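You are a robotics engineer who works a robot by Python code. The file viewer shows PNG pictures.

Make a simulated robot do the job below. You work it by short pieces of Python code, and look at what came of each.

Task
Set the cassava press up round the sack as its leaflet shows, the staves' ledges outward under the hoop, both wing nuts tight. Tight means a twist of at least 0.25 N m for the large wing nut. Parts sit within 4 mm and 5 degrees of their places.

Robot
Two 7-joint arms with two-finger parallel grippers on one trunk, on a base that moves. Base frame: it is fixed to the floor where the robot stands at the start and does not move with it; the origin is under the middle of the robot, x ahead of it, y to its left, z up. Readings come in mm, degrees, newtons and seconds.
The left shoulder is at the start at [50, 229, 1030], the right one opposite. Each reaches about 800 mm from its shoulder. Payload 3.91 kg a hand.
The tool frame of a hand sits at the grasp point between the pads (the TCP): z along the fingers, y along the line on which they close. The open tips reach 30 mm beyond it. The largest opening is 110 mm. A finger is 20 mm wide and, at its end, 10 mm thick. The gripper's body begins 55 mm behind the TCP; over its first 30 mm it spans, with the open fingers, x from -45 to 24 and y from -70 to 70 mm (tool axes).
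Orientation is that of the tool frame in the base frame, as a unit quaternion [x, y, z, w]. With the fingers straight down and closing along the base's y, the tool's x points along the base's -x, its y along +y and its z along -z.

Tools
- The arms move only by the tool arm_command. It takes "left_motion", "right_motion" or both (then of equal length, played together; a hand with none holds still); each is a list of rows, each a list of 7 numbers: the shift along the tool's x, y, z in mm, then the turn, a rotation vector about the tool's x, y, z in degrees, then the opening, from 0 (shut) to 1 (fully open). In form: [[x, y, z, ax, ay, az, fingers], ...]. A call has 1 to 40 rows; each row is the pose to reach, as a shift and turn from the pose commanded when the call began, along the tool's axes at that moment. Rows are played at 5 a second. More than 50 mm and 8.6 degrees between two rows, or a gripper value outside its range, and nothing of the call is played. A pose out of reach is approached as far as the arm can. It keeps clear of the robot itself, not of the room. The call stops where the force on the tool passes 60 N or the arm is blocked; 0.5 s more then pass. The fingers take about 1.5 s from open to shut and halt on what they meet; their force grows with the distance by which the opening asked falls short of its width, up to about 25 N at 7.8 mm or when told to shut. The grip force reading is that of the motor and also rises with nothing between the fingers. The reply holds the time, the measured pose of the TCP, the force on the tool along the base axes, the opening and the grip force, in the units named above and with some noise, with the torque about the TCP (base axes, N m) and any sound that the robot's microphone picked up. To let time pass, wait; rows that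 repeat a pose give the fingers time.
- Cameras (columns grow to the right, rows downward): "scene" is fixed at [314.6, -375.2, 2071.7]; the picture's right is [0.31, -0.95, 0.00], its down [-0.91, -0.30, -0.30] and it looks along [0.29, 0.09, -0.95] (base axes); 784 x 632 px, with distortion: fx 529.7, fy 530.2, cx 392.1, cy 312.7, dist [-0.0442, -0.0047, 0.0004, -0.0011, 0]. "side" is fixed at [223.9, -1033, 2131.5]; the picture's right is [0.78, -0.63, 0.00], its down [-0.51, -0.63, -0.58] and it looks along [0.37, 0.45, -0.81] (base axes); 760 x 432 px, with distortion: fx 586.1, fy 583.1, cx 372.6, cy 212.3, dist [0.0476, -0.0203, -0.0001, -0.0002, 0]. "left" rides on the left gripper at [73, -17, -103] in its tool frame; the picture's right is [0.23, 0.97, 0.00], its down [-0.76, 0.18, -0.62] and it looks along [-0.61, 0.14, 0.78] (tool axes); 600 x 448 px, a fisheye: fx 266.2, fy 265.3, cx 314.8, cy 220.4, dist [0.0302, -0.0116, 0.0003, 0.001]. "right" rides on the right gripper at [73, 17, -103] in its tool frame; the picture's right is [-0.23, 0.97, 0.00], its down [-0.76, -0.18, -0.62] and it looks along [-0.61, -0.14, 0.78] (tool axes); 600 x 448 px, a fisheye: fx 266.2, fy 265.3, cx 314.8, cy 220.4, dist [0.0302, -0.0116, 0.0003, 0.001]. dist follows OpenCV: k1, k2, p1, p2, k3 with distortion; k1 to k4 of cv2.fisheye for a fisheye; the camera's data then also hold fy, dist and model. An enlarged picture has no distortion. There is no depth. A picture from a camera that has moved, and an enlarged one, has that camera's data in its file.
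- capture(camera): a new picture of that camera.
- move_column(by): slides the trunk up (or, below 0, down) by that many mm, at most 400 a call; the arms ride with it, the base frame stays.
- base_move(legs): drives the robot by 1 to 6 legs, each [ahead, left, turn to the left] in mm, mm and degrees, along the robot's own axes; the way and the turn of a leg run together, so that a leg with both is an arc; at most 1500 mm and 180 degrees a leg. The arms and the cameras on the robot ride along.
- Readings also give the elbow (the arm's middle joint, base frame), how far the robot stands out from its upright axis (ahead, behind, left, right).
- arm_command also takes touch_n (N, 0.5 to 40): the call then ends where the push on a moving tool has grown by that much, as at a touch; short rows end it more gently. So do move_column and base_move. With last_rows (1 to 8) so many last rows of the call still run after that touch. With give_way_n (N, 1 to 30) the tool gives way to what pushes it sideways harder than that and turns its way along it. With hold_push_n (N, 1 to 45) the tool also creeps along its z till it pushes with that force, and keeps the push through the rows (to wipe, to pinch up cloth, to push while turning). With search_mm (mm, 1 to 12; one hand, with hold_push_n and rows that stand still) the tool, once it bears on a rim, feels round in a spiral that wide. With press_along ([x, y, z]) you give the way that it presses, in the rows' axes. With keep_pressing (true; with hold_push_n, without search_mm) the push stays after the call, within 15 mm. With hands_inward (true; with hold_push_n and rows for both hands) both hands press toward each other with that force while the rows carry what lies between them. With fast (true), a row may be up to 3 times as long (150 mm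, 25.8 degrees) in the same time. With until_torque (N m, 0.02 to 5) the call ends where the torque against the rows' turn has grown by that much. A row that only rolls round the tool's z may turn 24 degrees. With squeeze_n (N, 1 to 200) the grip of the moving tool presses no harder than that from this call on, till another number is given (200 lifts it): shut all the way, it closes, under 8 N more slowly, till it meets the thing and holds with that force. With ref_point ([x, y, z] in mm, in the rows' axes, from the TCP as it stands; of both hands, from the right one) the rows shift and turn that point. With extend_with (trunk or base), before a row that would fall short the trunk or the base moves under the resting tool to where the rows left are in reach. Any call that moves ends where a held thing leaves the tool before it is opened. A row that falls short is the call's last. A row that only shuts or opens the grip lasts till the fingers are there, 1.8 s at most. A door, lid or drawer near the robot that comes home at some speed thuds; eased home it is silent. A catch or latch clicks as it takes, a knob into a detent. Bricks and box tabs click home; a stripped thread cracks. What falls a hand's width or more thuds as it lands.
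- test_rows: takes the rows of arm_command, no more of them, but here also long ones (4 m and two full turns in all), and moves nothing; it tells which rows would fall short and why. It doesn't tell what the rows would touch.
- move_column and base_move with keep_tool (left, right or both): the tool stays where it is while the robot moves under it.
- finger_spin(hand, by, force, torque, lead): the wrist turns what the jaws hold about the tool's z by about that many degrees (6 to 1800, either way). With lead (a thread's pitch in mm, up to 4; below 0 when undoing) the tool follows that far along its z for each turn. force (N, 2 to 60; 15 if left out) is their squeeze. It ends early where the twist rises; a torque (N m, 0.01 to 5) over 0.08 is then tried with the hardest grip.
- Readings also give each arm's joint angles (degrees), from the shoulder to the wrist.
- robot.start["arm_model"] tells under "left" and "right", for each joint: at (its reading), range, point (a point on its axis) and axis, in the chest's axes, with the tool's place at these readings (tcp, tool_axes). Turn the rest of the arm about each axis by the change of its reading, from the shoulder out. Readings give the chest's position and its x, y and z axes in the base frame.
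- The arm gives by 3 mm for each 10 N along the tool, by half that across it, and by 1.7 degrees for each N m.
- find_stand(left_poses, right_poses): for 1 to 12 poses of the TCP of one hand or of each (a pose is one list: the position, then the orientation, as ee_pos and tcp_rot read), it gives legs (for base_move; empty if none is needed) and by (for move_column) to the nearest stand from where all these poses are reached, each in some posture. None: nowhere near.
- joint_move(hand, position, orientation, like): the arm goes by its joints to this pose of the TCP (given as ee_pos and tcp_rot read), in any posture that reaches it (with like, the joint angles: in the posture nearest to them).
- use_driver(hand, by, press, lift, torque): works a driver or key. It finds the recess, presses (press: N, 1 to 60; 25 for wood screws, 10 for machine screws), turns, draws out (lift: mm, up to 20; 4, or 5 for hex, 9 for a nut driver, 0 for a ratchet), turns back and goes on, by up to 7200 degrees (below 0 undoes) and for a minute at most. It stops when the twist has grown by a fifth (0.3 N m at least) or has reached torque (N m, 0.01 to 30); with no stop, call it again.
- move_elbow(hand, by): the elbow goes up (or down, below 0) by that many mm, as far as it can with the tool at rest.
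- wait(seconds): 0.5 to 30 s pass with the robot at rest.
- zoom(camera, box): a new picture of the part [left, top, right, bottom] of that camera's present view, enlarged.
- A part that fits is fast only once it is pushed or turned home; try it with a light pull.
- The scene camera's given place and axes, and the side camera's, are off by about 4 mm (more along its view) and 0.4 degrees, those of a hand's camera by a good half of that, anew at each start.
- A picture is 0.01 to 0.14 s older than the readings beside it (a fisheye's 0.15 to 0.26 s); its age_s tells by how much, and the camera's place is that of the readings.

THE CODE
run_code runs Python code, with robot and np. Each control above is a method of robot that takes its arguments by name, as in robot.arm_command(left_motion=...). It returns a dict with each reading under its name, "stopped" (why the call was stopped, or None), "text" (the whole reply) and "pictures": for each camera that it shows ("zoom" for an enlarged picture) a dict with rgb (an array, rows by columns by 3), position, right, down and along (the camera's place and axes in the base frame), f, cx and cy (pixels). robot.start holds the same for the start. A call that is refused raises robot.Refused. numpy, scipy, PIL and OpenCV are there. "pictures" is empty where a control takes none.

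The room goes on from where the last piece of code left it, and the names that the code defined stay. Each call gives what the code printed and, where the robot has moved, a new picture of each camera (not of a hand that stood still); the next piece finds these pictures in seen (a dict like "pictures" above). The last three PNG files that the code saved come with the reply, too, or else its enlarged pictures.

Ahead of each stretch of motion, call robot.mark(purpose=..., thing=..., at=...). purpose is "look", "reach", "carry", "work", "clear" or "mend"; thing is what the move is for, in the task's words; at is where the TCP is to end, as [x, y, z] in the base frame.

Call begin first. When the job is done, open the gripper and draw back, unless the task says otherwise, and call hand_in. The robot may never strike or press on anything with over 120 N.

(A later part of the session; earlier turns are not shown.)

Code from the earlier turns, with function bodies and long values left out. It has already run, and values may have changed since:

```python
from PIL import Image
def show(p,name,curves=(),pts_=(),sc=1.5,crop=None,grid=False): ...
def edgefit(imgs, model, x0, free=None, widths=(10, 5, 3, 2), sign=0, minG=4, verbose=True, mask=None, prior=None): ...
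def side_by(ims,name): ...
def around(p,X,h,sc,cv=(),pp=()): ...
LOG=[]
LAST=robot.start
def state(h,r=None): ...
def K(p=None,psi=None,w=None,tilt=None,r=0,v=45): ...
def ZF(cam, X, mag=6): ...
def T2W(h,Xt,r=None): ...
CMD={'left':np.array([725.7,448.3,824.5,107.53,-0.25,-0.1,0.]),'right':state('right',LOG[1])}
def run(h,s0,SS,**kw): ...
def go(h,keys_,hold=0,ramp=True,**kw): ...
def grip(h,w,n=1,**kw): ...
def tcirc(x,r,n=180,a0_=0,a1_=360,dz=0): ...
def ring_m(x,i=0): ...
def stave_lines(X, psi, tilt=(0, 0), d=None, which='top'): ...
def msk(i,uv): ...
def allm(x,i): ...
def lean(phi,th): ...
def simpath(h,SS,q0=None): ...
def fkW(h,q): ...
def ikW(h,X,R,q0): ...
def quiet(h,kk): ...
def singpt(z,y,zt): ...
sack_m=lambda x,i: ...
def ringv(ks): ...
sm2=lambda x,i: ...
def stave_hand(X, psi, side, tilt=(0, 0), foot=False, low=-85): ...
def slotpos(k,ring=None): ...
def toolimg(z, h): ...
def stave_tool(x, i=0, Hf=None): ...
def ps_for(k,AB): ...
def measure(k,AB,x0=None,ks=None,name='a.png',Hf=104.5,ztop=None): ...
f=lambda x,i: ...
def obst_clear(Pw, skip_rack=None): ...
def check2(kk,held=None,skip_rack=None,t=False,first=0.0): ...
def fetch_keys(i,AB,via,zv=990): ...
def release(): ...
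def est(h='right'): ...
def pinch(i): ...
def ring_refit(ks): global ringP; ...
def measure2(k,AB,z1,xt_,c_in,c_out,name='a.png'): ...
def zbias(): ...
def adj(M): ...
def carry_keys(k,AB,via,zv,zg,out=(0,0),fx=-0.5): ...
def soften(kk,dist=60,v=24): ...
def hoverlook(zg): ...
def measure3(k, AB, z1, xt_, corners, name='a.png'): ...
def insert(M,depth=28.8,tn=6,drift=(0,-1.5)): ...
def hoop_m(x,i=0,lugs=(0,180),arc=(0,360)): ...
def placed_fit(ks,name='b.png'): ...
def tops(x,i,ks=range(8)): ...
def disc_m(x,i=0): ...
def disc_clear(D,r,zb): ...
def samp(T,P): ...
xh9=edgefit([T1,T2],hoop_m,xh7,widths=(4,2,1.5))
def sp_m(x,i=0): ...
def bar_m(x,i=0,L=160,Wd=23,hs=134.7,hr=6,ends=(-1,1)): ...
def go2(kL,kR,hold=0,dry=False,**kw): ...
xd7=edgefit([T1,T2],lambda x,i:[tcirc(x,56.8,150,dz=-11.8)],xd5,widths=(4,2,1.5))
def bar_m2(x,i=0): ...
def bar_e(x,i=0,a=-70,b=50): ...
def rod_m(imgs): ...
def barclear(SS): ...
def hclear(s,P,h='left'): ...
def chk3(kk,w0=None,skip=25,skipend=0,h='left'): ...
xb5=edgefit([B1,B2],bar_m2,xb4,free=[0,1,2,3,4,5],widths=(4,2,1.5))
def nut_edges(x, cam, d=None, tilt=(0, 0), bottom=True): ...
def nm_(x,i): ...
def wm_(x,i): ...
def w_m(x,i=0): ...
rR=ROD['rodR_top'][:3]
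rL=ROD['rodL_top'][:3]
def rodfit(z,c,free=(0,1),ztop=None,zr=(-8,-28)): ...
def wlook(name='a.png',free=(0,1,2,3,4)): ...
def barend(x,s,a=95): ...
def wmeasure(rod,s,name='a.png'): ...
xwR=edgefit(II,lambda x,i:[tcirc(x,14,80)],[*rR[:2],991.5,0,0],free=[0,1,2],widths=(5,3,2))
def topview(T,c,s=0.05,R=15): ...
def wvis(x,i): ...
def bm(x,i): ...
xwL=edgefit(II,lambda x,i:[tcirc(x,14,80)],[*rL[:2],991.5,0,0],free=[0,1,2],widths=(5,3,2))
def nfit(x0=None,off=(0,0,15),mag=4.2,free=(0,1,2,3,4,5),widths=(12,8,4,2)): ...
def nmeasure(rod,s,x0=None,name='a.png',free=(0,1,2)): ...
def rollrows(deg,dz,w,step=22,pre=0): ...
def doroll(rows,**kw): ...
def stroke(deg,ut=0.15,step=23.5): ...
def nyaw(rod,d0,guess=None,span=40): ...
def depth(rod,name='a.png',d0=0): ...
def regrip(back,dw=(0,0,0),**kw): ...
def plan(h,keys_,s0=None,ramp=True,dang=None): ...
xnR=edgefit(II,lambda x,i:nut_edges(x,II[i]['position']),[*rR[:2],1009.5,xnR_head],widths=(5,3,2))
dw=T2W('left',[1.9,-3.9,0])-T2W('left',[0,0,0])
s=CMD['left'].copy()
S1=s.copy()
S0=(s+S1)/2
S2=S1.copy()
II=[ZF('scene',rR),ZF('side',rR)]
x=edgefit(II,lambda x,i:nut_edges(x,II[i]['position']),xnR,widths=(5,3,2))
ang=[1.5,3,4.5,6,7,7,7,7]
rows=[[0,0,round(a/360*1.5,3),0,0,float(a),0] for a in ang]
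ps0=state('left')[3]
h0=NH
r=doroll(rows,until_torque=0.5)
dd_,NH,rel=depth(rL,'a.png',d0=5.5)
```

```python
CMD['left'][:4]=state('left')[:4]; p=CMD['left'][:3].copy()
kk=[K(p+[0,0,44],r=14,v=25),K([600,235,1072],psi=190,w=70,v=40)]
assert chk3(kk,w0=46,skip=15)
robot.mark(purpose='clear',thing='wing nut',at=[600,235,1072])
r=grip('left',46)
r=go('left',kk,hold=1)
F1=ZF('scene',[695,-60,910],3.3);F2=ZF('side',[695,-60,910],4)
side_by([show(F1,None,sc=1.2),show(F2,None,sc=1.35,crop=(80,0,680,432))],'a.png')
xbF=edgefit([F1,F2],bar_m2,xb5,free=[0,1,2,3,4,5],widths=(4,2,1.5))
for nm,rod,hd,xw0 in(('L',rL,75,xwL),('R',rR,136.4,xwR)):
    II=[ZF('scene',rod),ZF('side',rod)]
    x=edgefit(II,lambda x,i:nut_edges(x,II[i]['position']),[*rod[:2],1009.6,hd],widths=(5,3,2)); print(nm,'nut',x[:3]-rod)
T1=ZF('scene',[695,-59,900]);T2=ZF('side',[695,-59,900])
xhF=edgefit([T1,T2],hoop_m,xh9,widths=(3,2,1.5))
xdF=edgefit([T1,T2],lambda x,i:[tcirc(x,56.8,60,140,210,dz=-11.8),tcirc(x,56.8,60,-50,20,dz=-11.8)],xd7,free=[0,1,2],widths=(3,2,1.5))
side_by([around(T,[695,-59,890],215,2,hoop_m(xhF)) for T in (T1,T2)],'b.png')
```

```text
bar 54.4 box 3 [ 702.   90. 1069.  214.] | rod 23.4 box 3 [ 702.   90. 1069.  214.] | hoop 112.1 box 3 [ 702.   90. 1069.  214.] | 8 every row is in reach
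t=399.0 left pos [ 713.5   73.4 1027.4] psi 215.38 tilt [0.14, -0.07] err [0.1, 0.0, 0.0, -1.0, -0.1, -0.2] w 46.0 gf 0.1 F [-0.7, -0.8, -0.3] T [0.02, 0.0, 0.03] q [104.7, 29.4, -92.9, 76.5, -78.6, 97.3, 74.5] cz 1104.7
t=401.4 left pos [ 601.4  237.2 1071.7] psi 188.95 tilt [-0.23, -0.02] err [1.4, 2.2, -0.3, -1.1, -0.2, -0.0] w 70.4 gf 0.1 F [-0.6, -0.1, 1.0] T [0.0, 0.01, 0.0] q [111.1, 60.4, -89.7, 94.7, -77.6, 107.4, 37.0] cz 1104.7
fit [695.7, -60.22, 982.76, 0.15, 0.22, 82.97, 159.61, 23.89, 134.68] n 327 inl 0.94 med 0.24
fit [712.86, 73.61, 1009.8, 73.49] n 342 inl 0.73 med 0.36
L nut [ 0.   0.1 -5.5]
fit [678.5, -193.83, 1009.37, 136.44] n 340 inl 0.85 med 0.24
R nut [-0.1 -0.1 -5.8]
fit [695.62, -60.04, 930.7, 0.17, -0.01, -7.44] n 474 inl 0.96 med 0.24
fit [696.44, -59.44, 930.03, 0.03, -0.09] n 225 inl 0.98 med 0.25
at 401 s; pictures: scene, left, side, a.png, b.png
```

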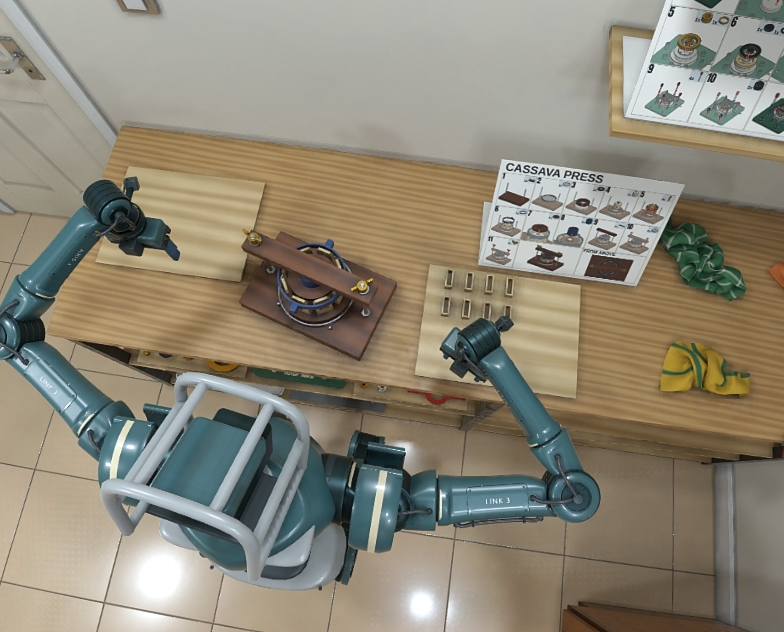

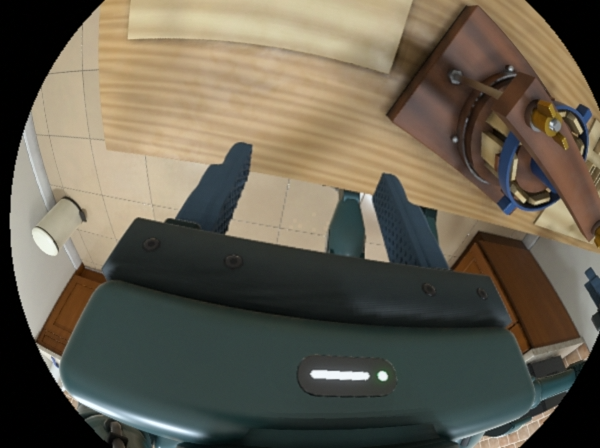

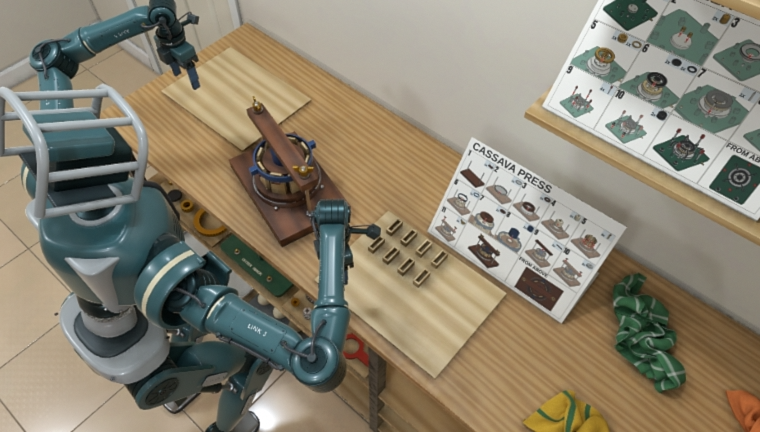

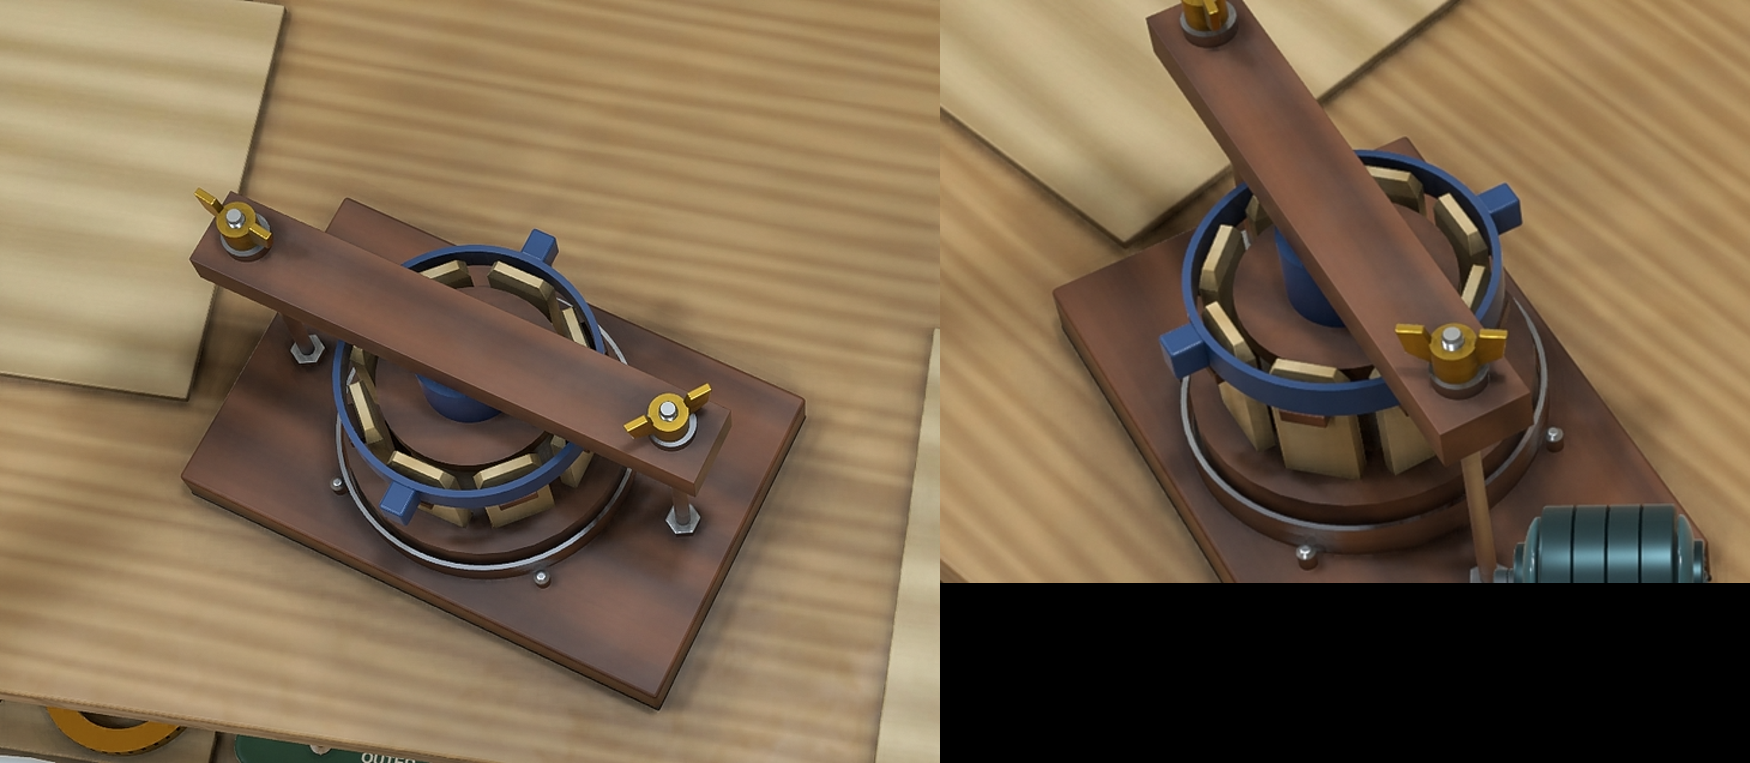

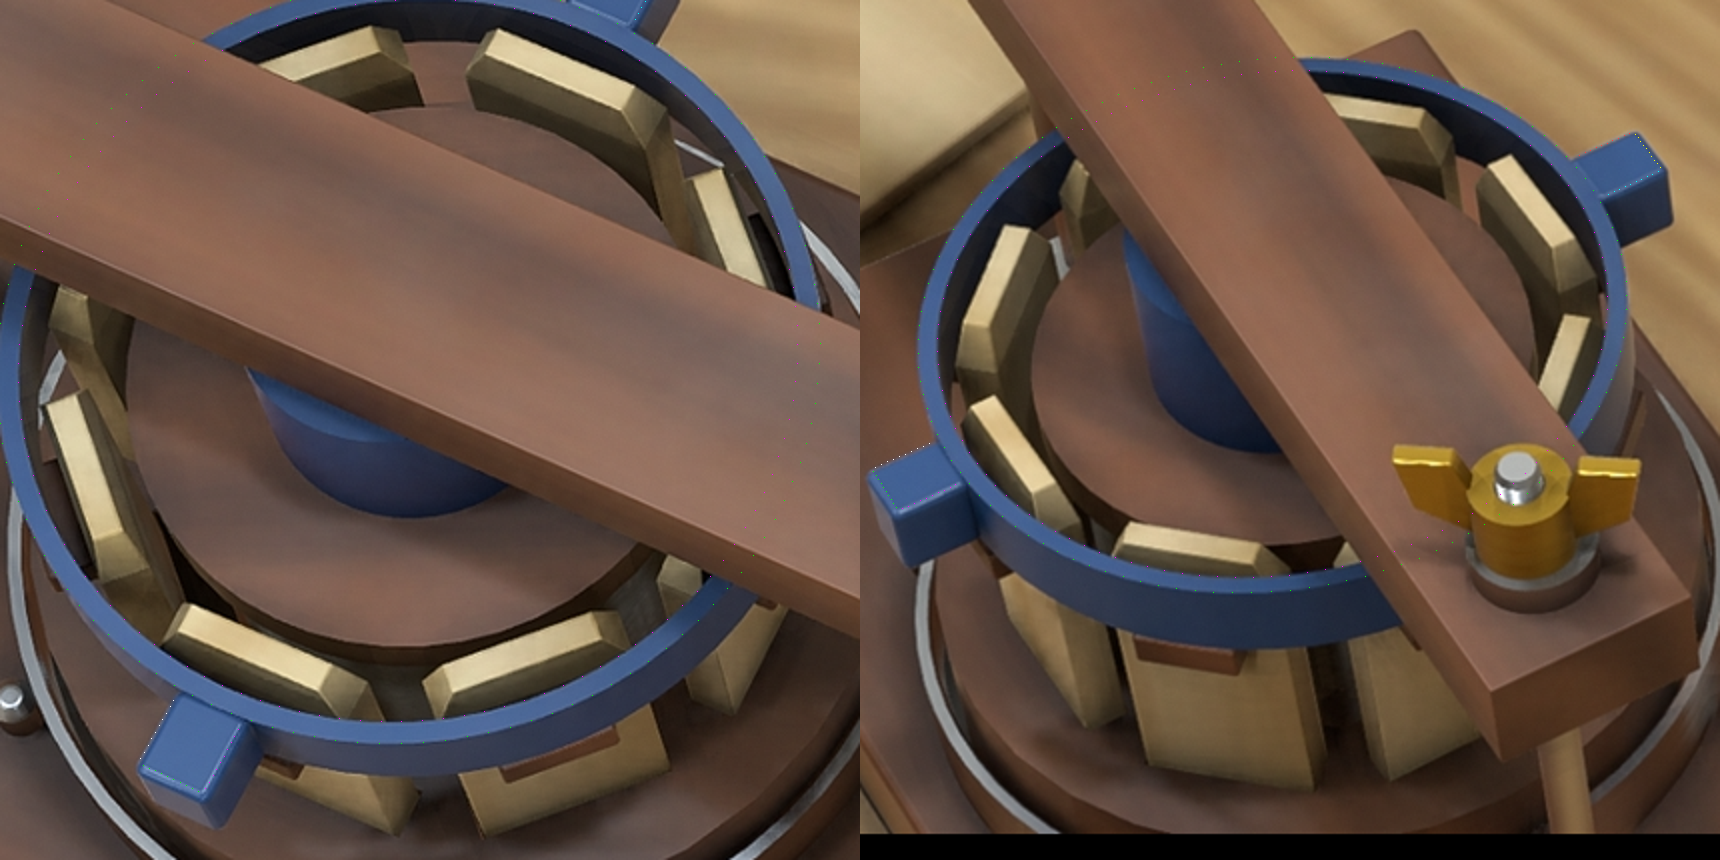

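```python
za=robot.zoom(camera='scene',box=[475,150,690,295])['pictures']['zoom']
zb=robot.zoom(camera='scene',box=[515,232,645,292])['pictures']['zoom']
Image.fromarray(za['rgb']).resize((1568,int(1568*za['rgb'].shape[0]/za['rgb'].shape[1])),Image.BICUBIC).save('a.png')
Image.fromarray(zb['rgb']).resize((1568,int(1568*zb['rgb'].shape[0]/zb['rgb'].shape[1])),Image.BICUBIC).save('b.png')
print(LAST['left_width'],LAST['right_width'],LAST['left_ee_pos'],LAST['right_ee_pos'])
print([(l['time'],t) for l in LOG for t in l['text'].split('\n') if 'heard' in t])
```

```text
70.4 70.5 [601.4, 237.2, 1071.7] [588.3, -450.2, 982.4]
[(225.5, 'heard: thud')]
at 401 s; pictures: a.png, b.png
```

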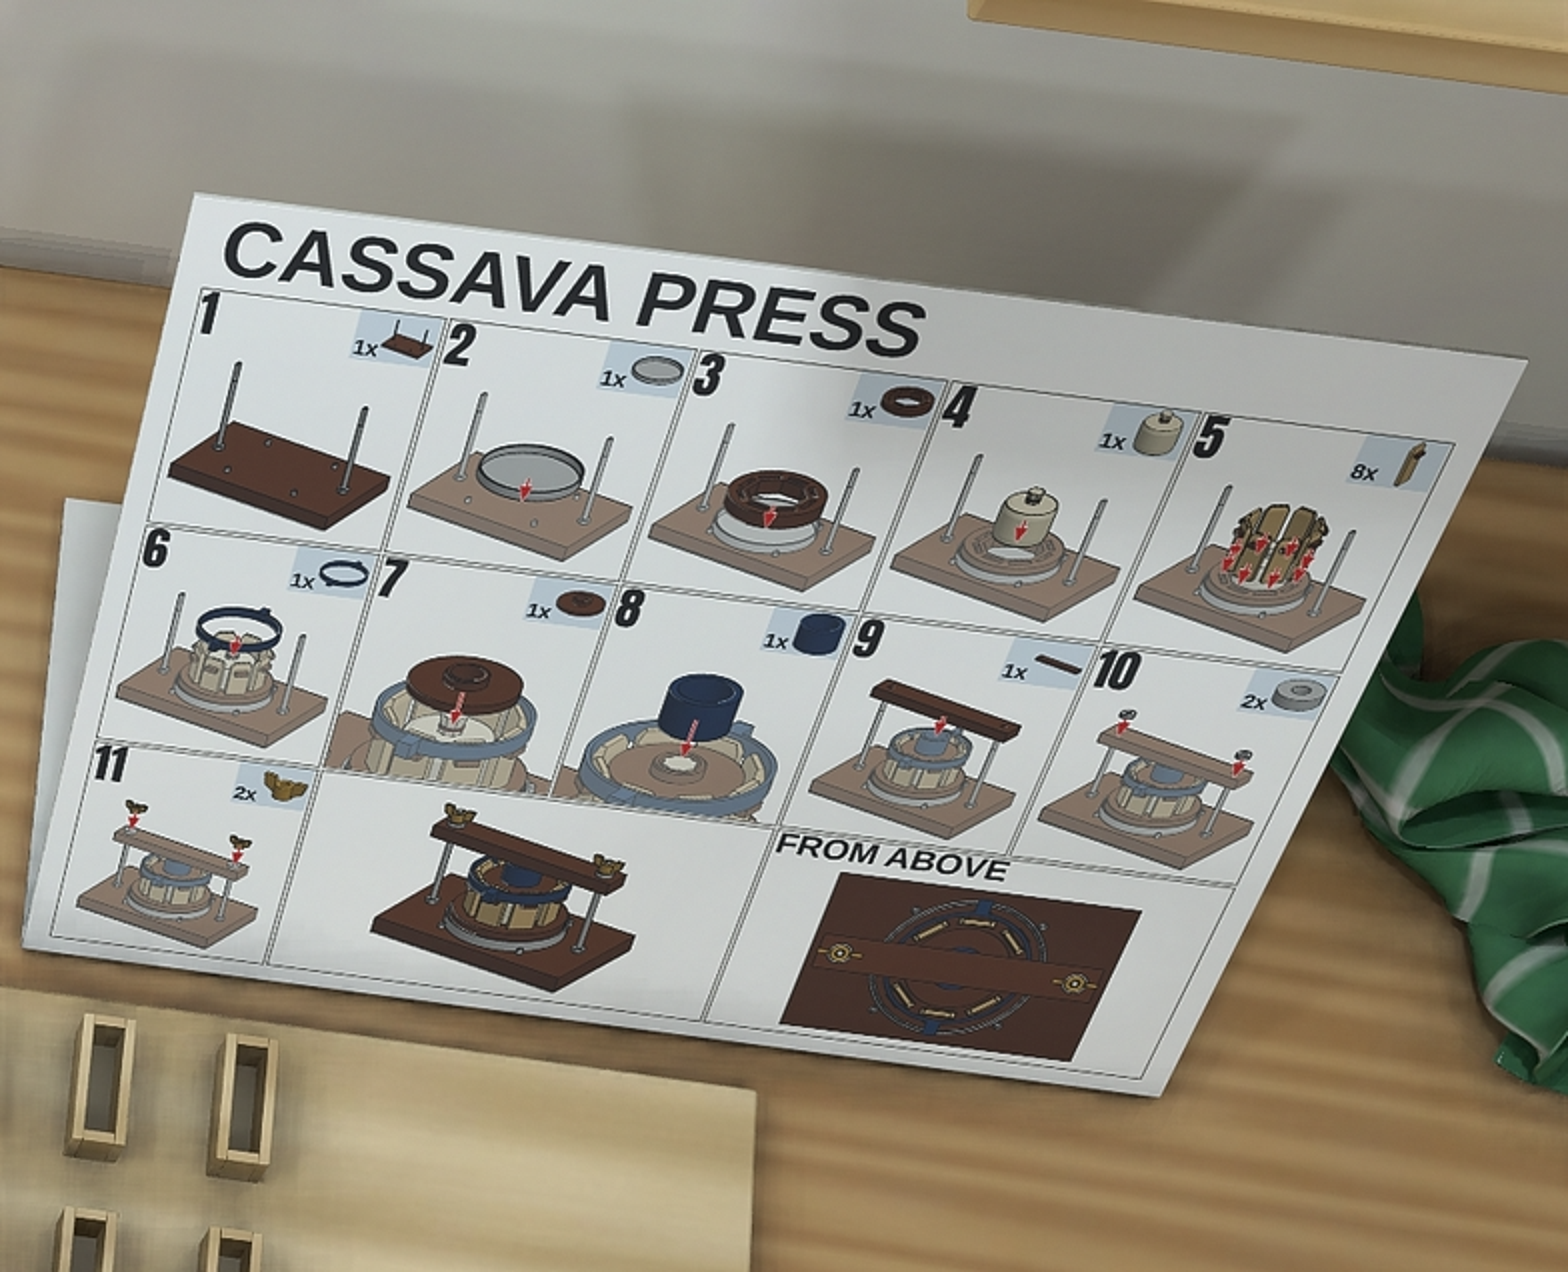

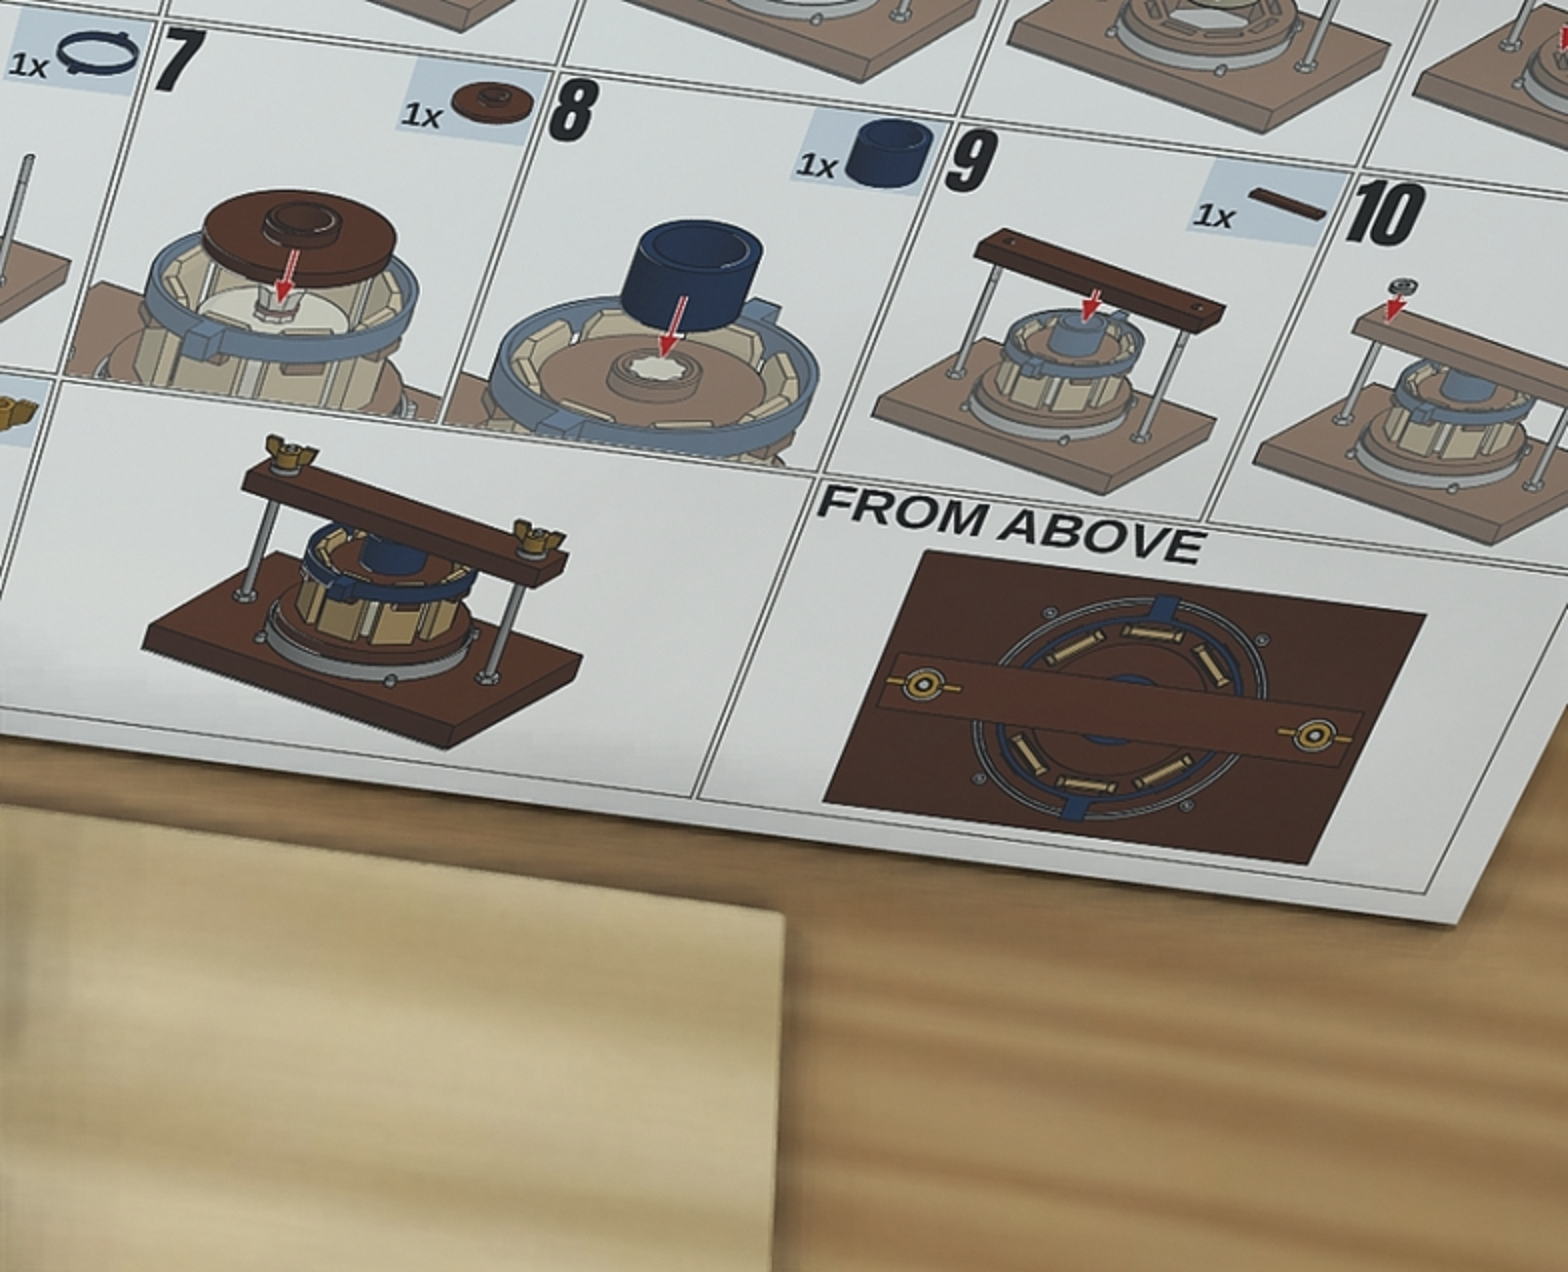

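Request:
hand_in()

```text
Handed in.
```

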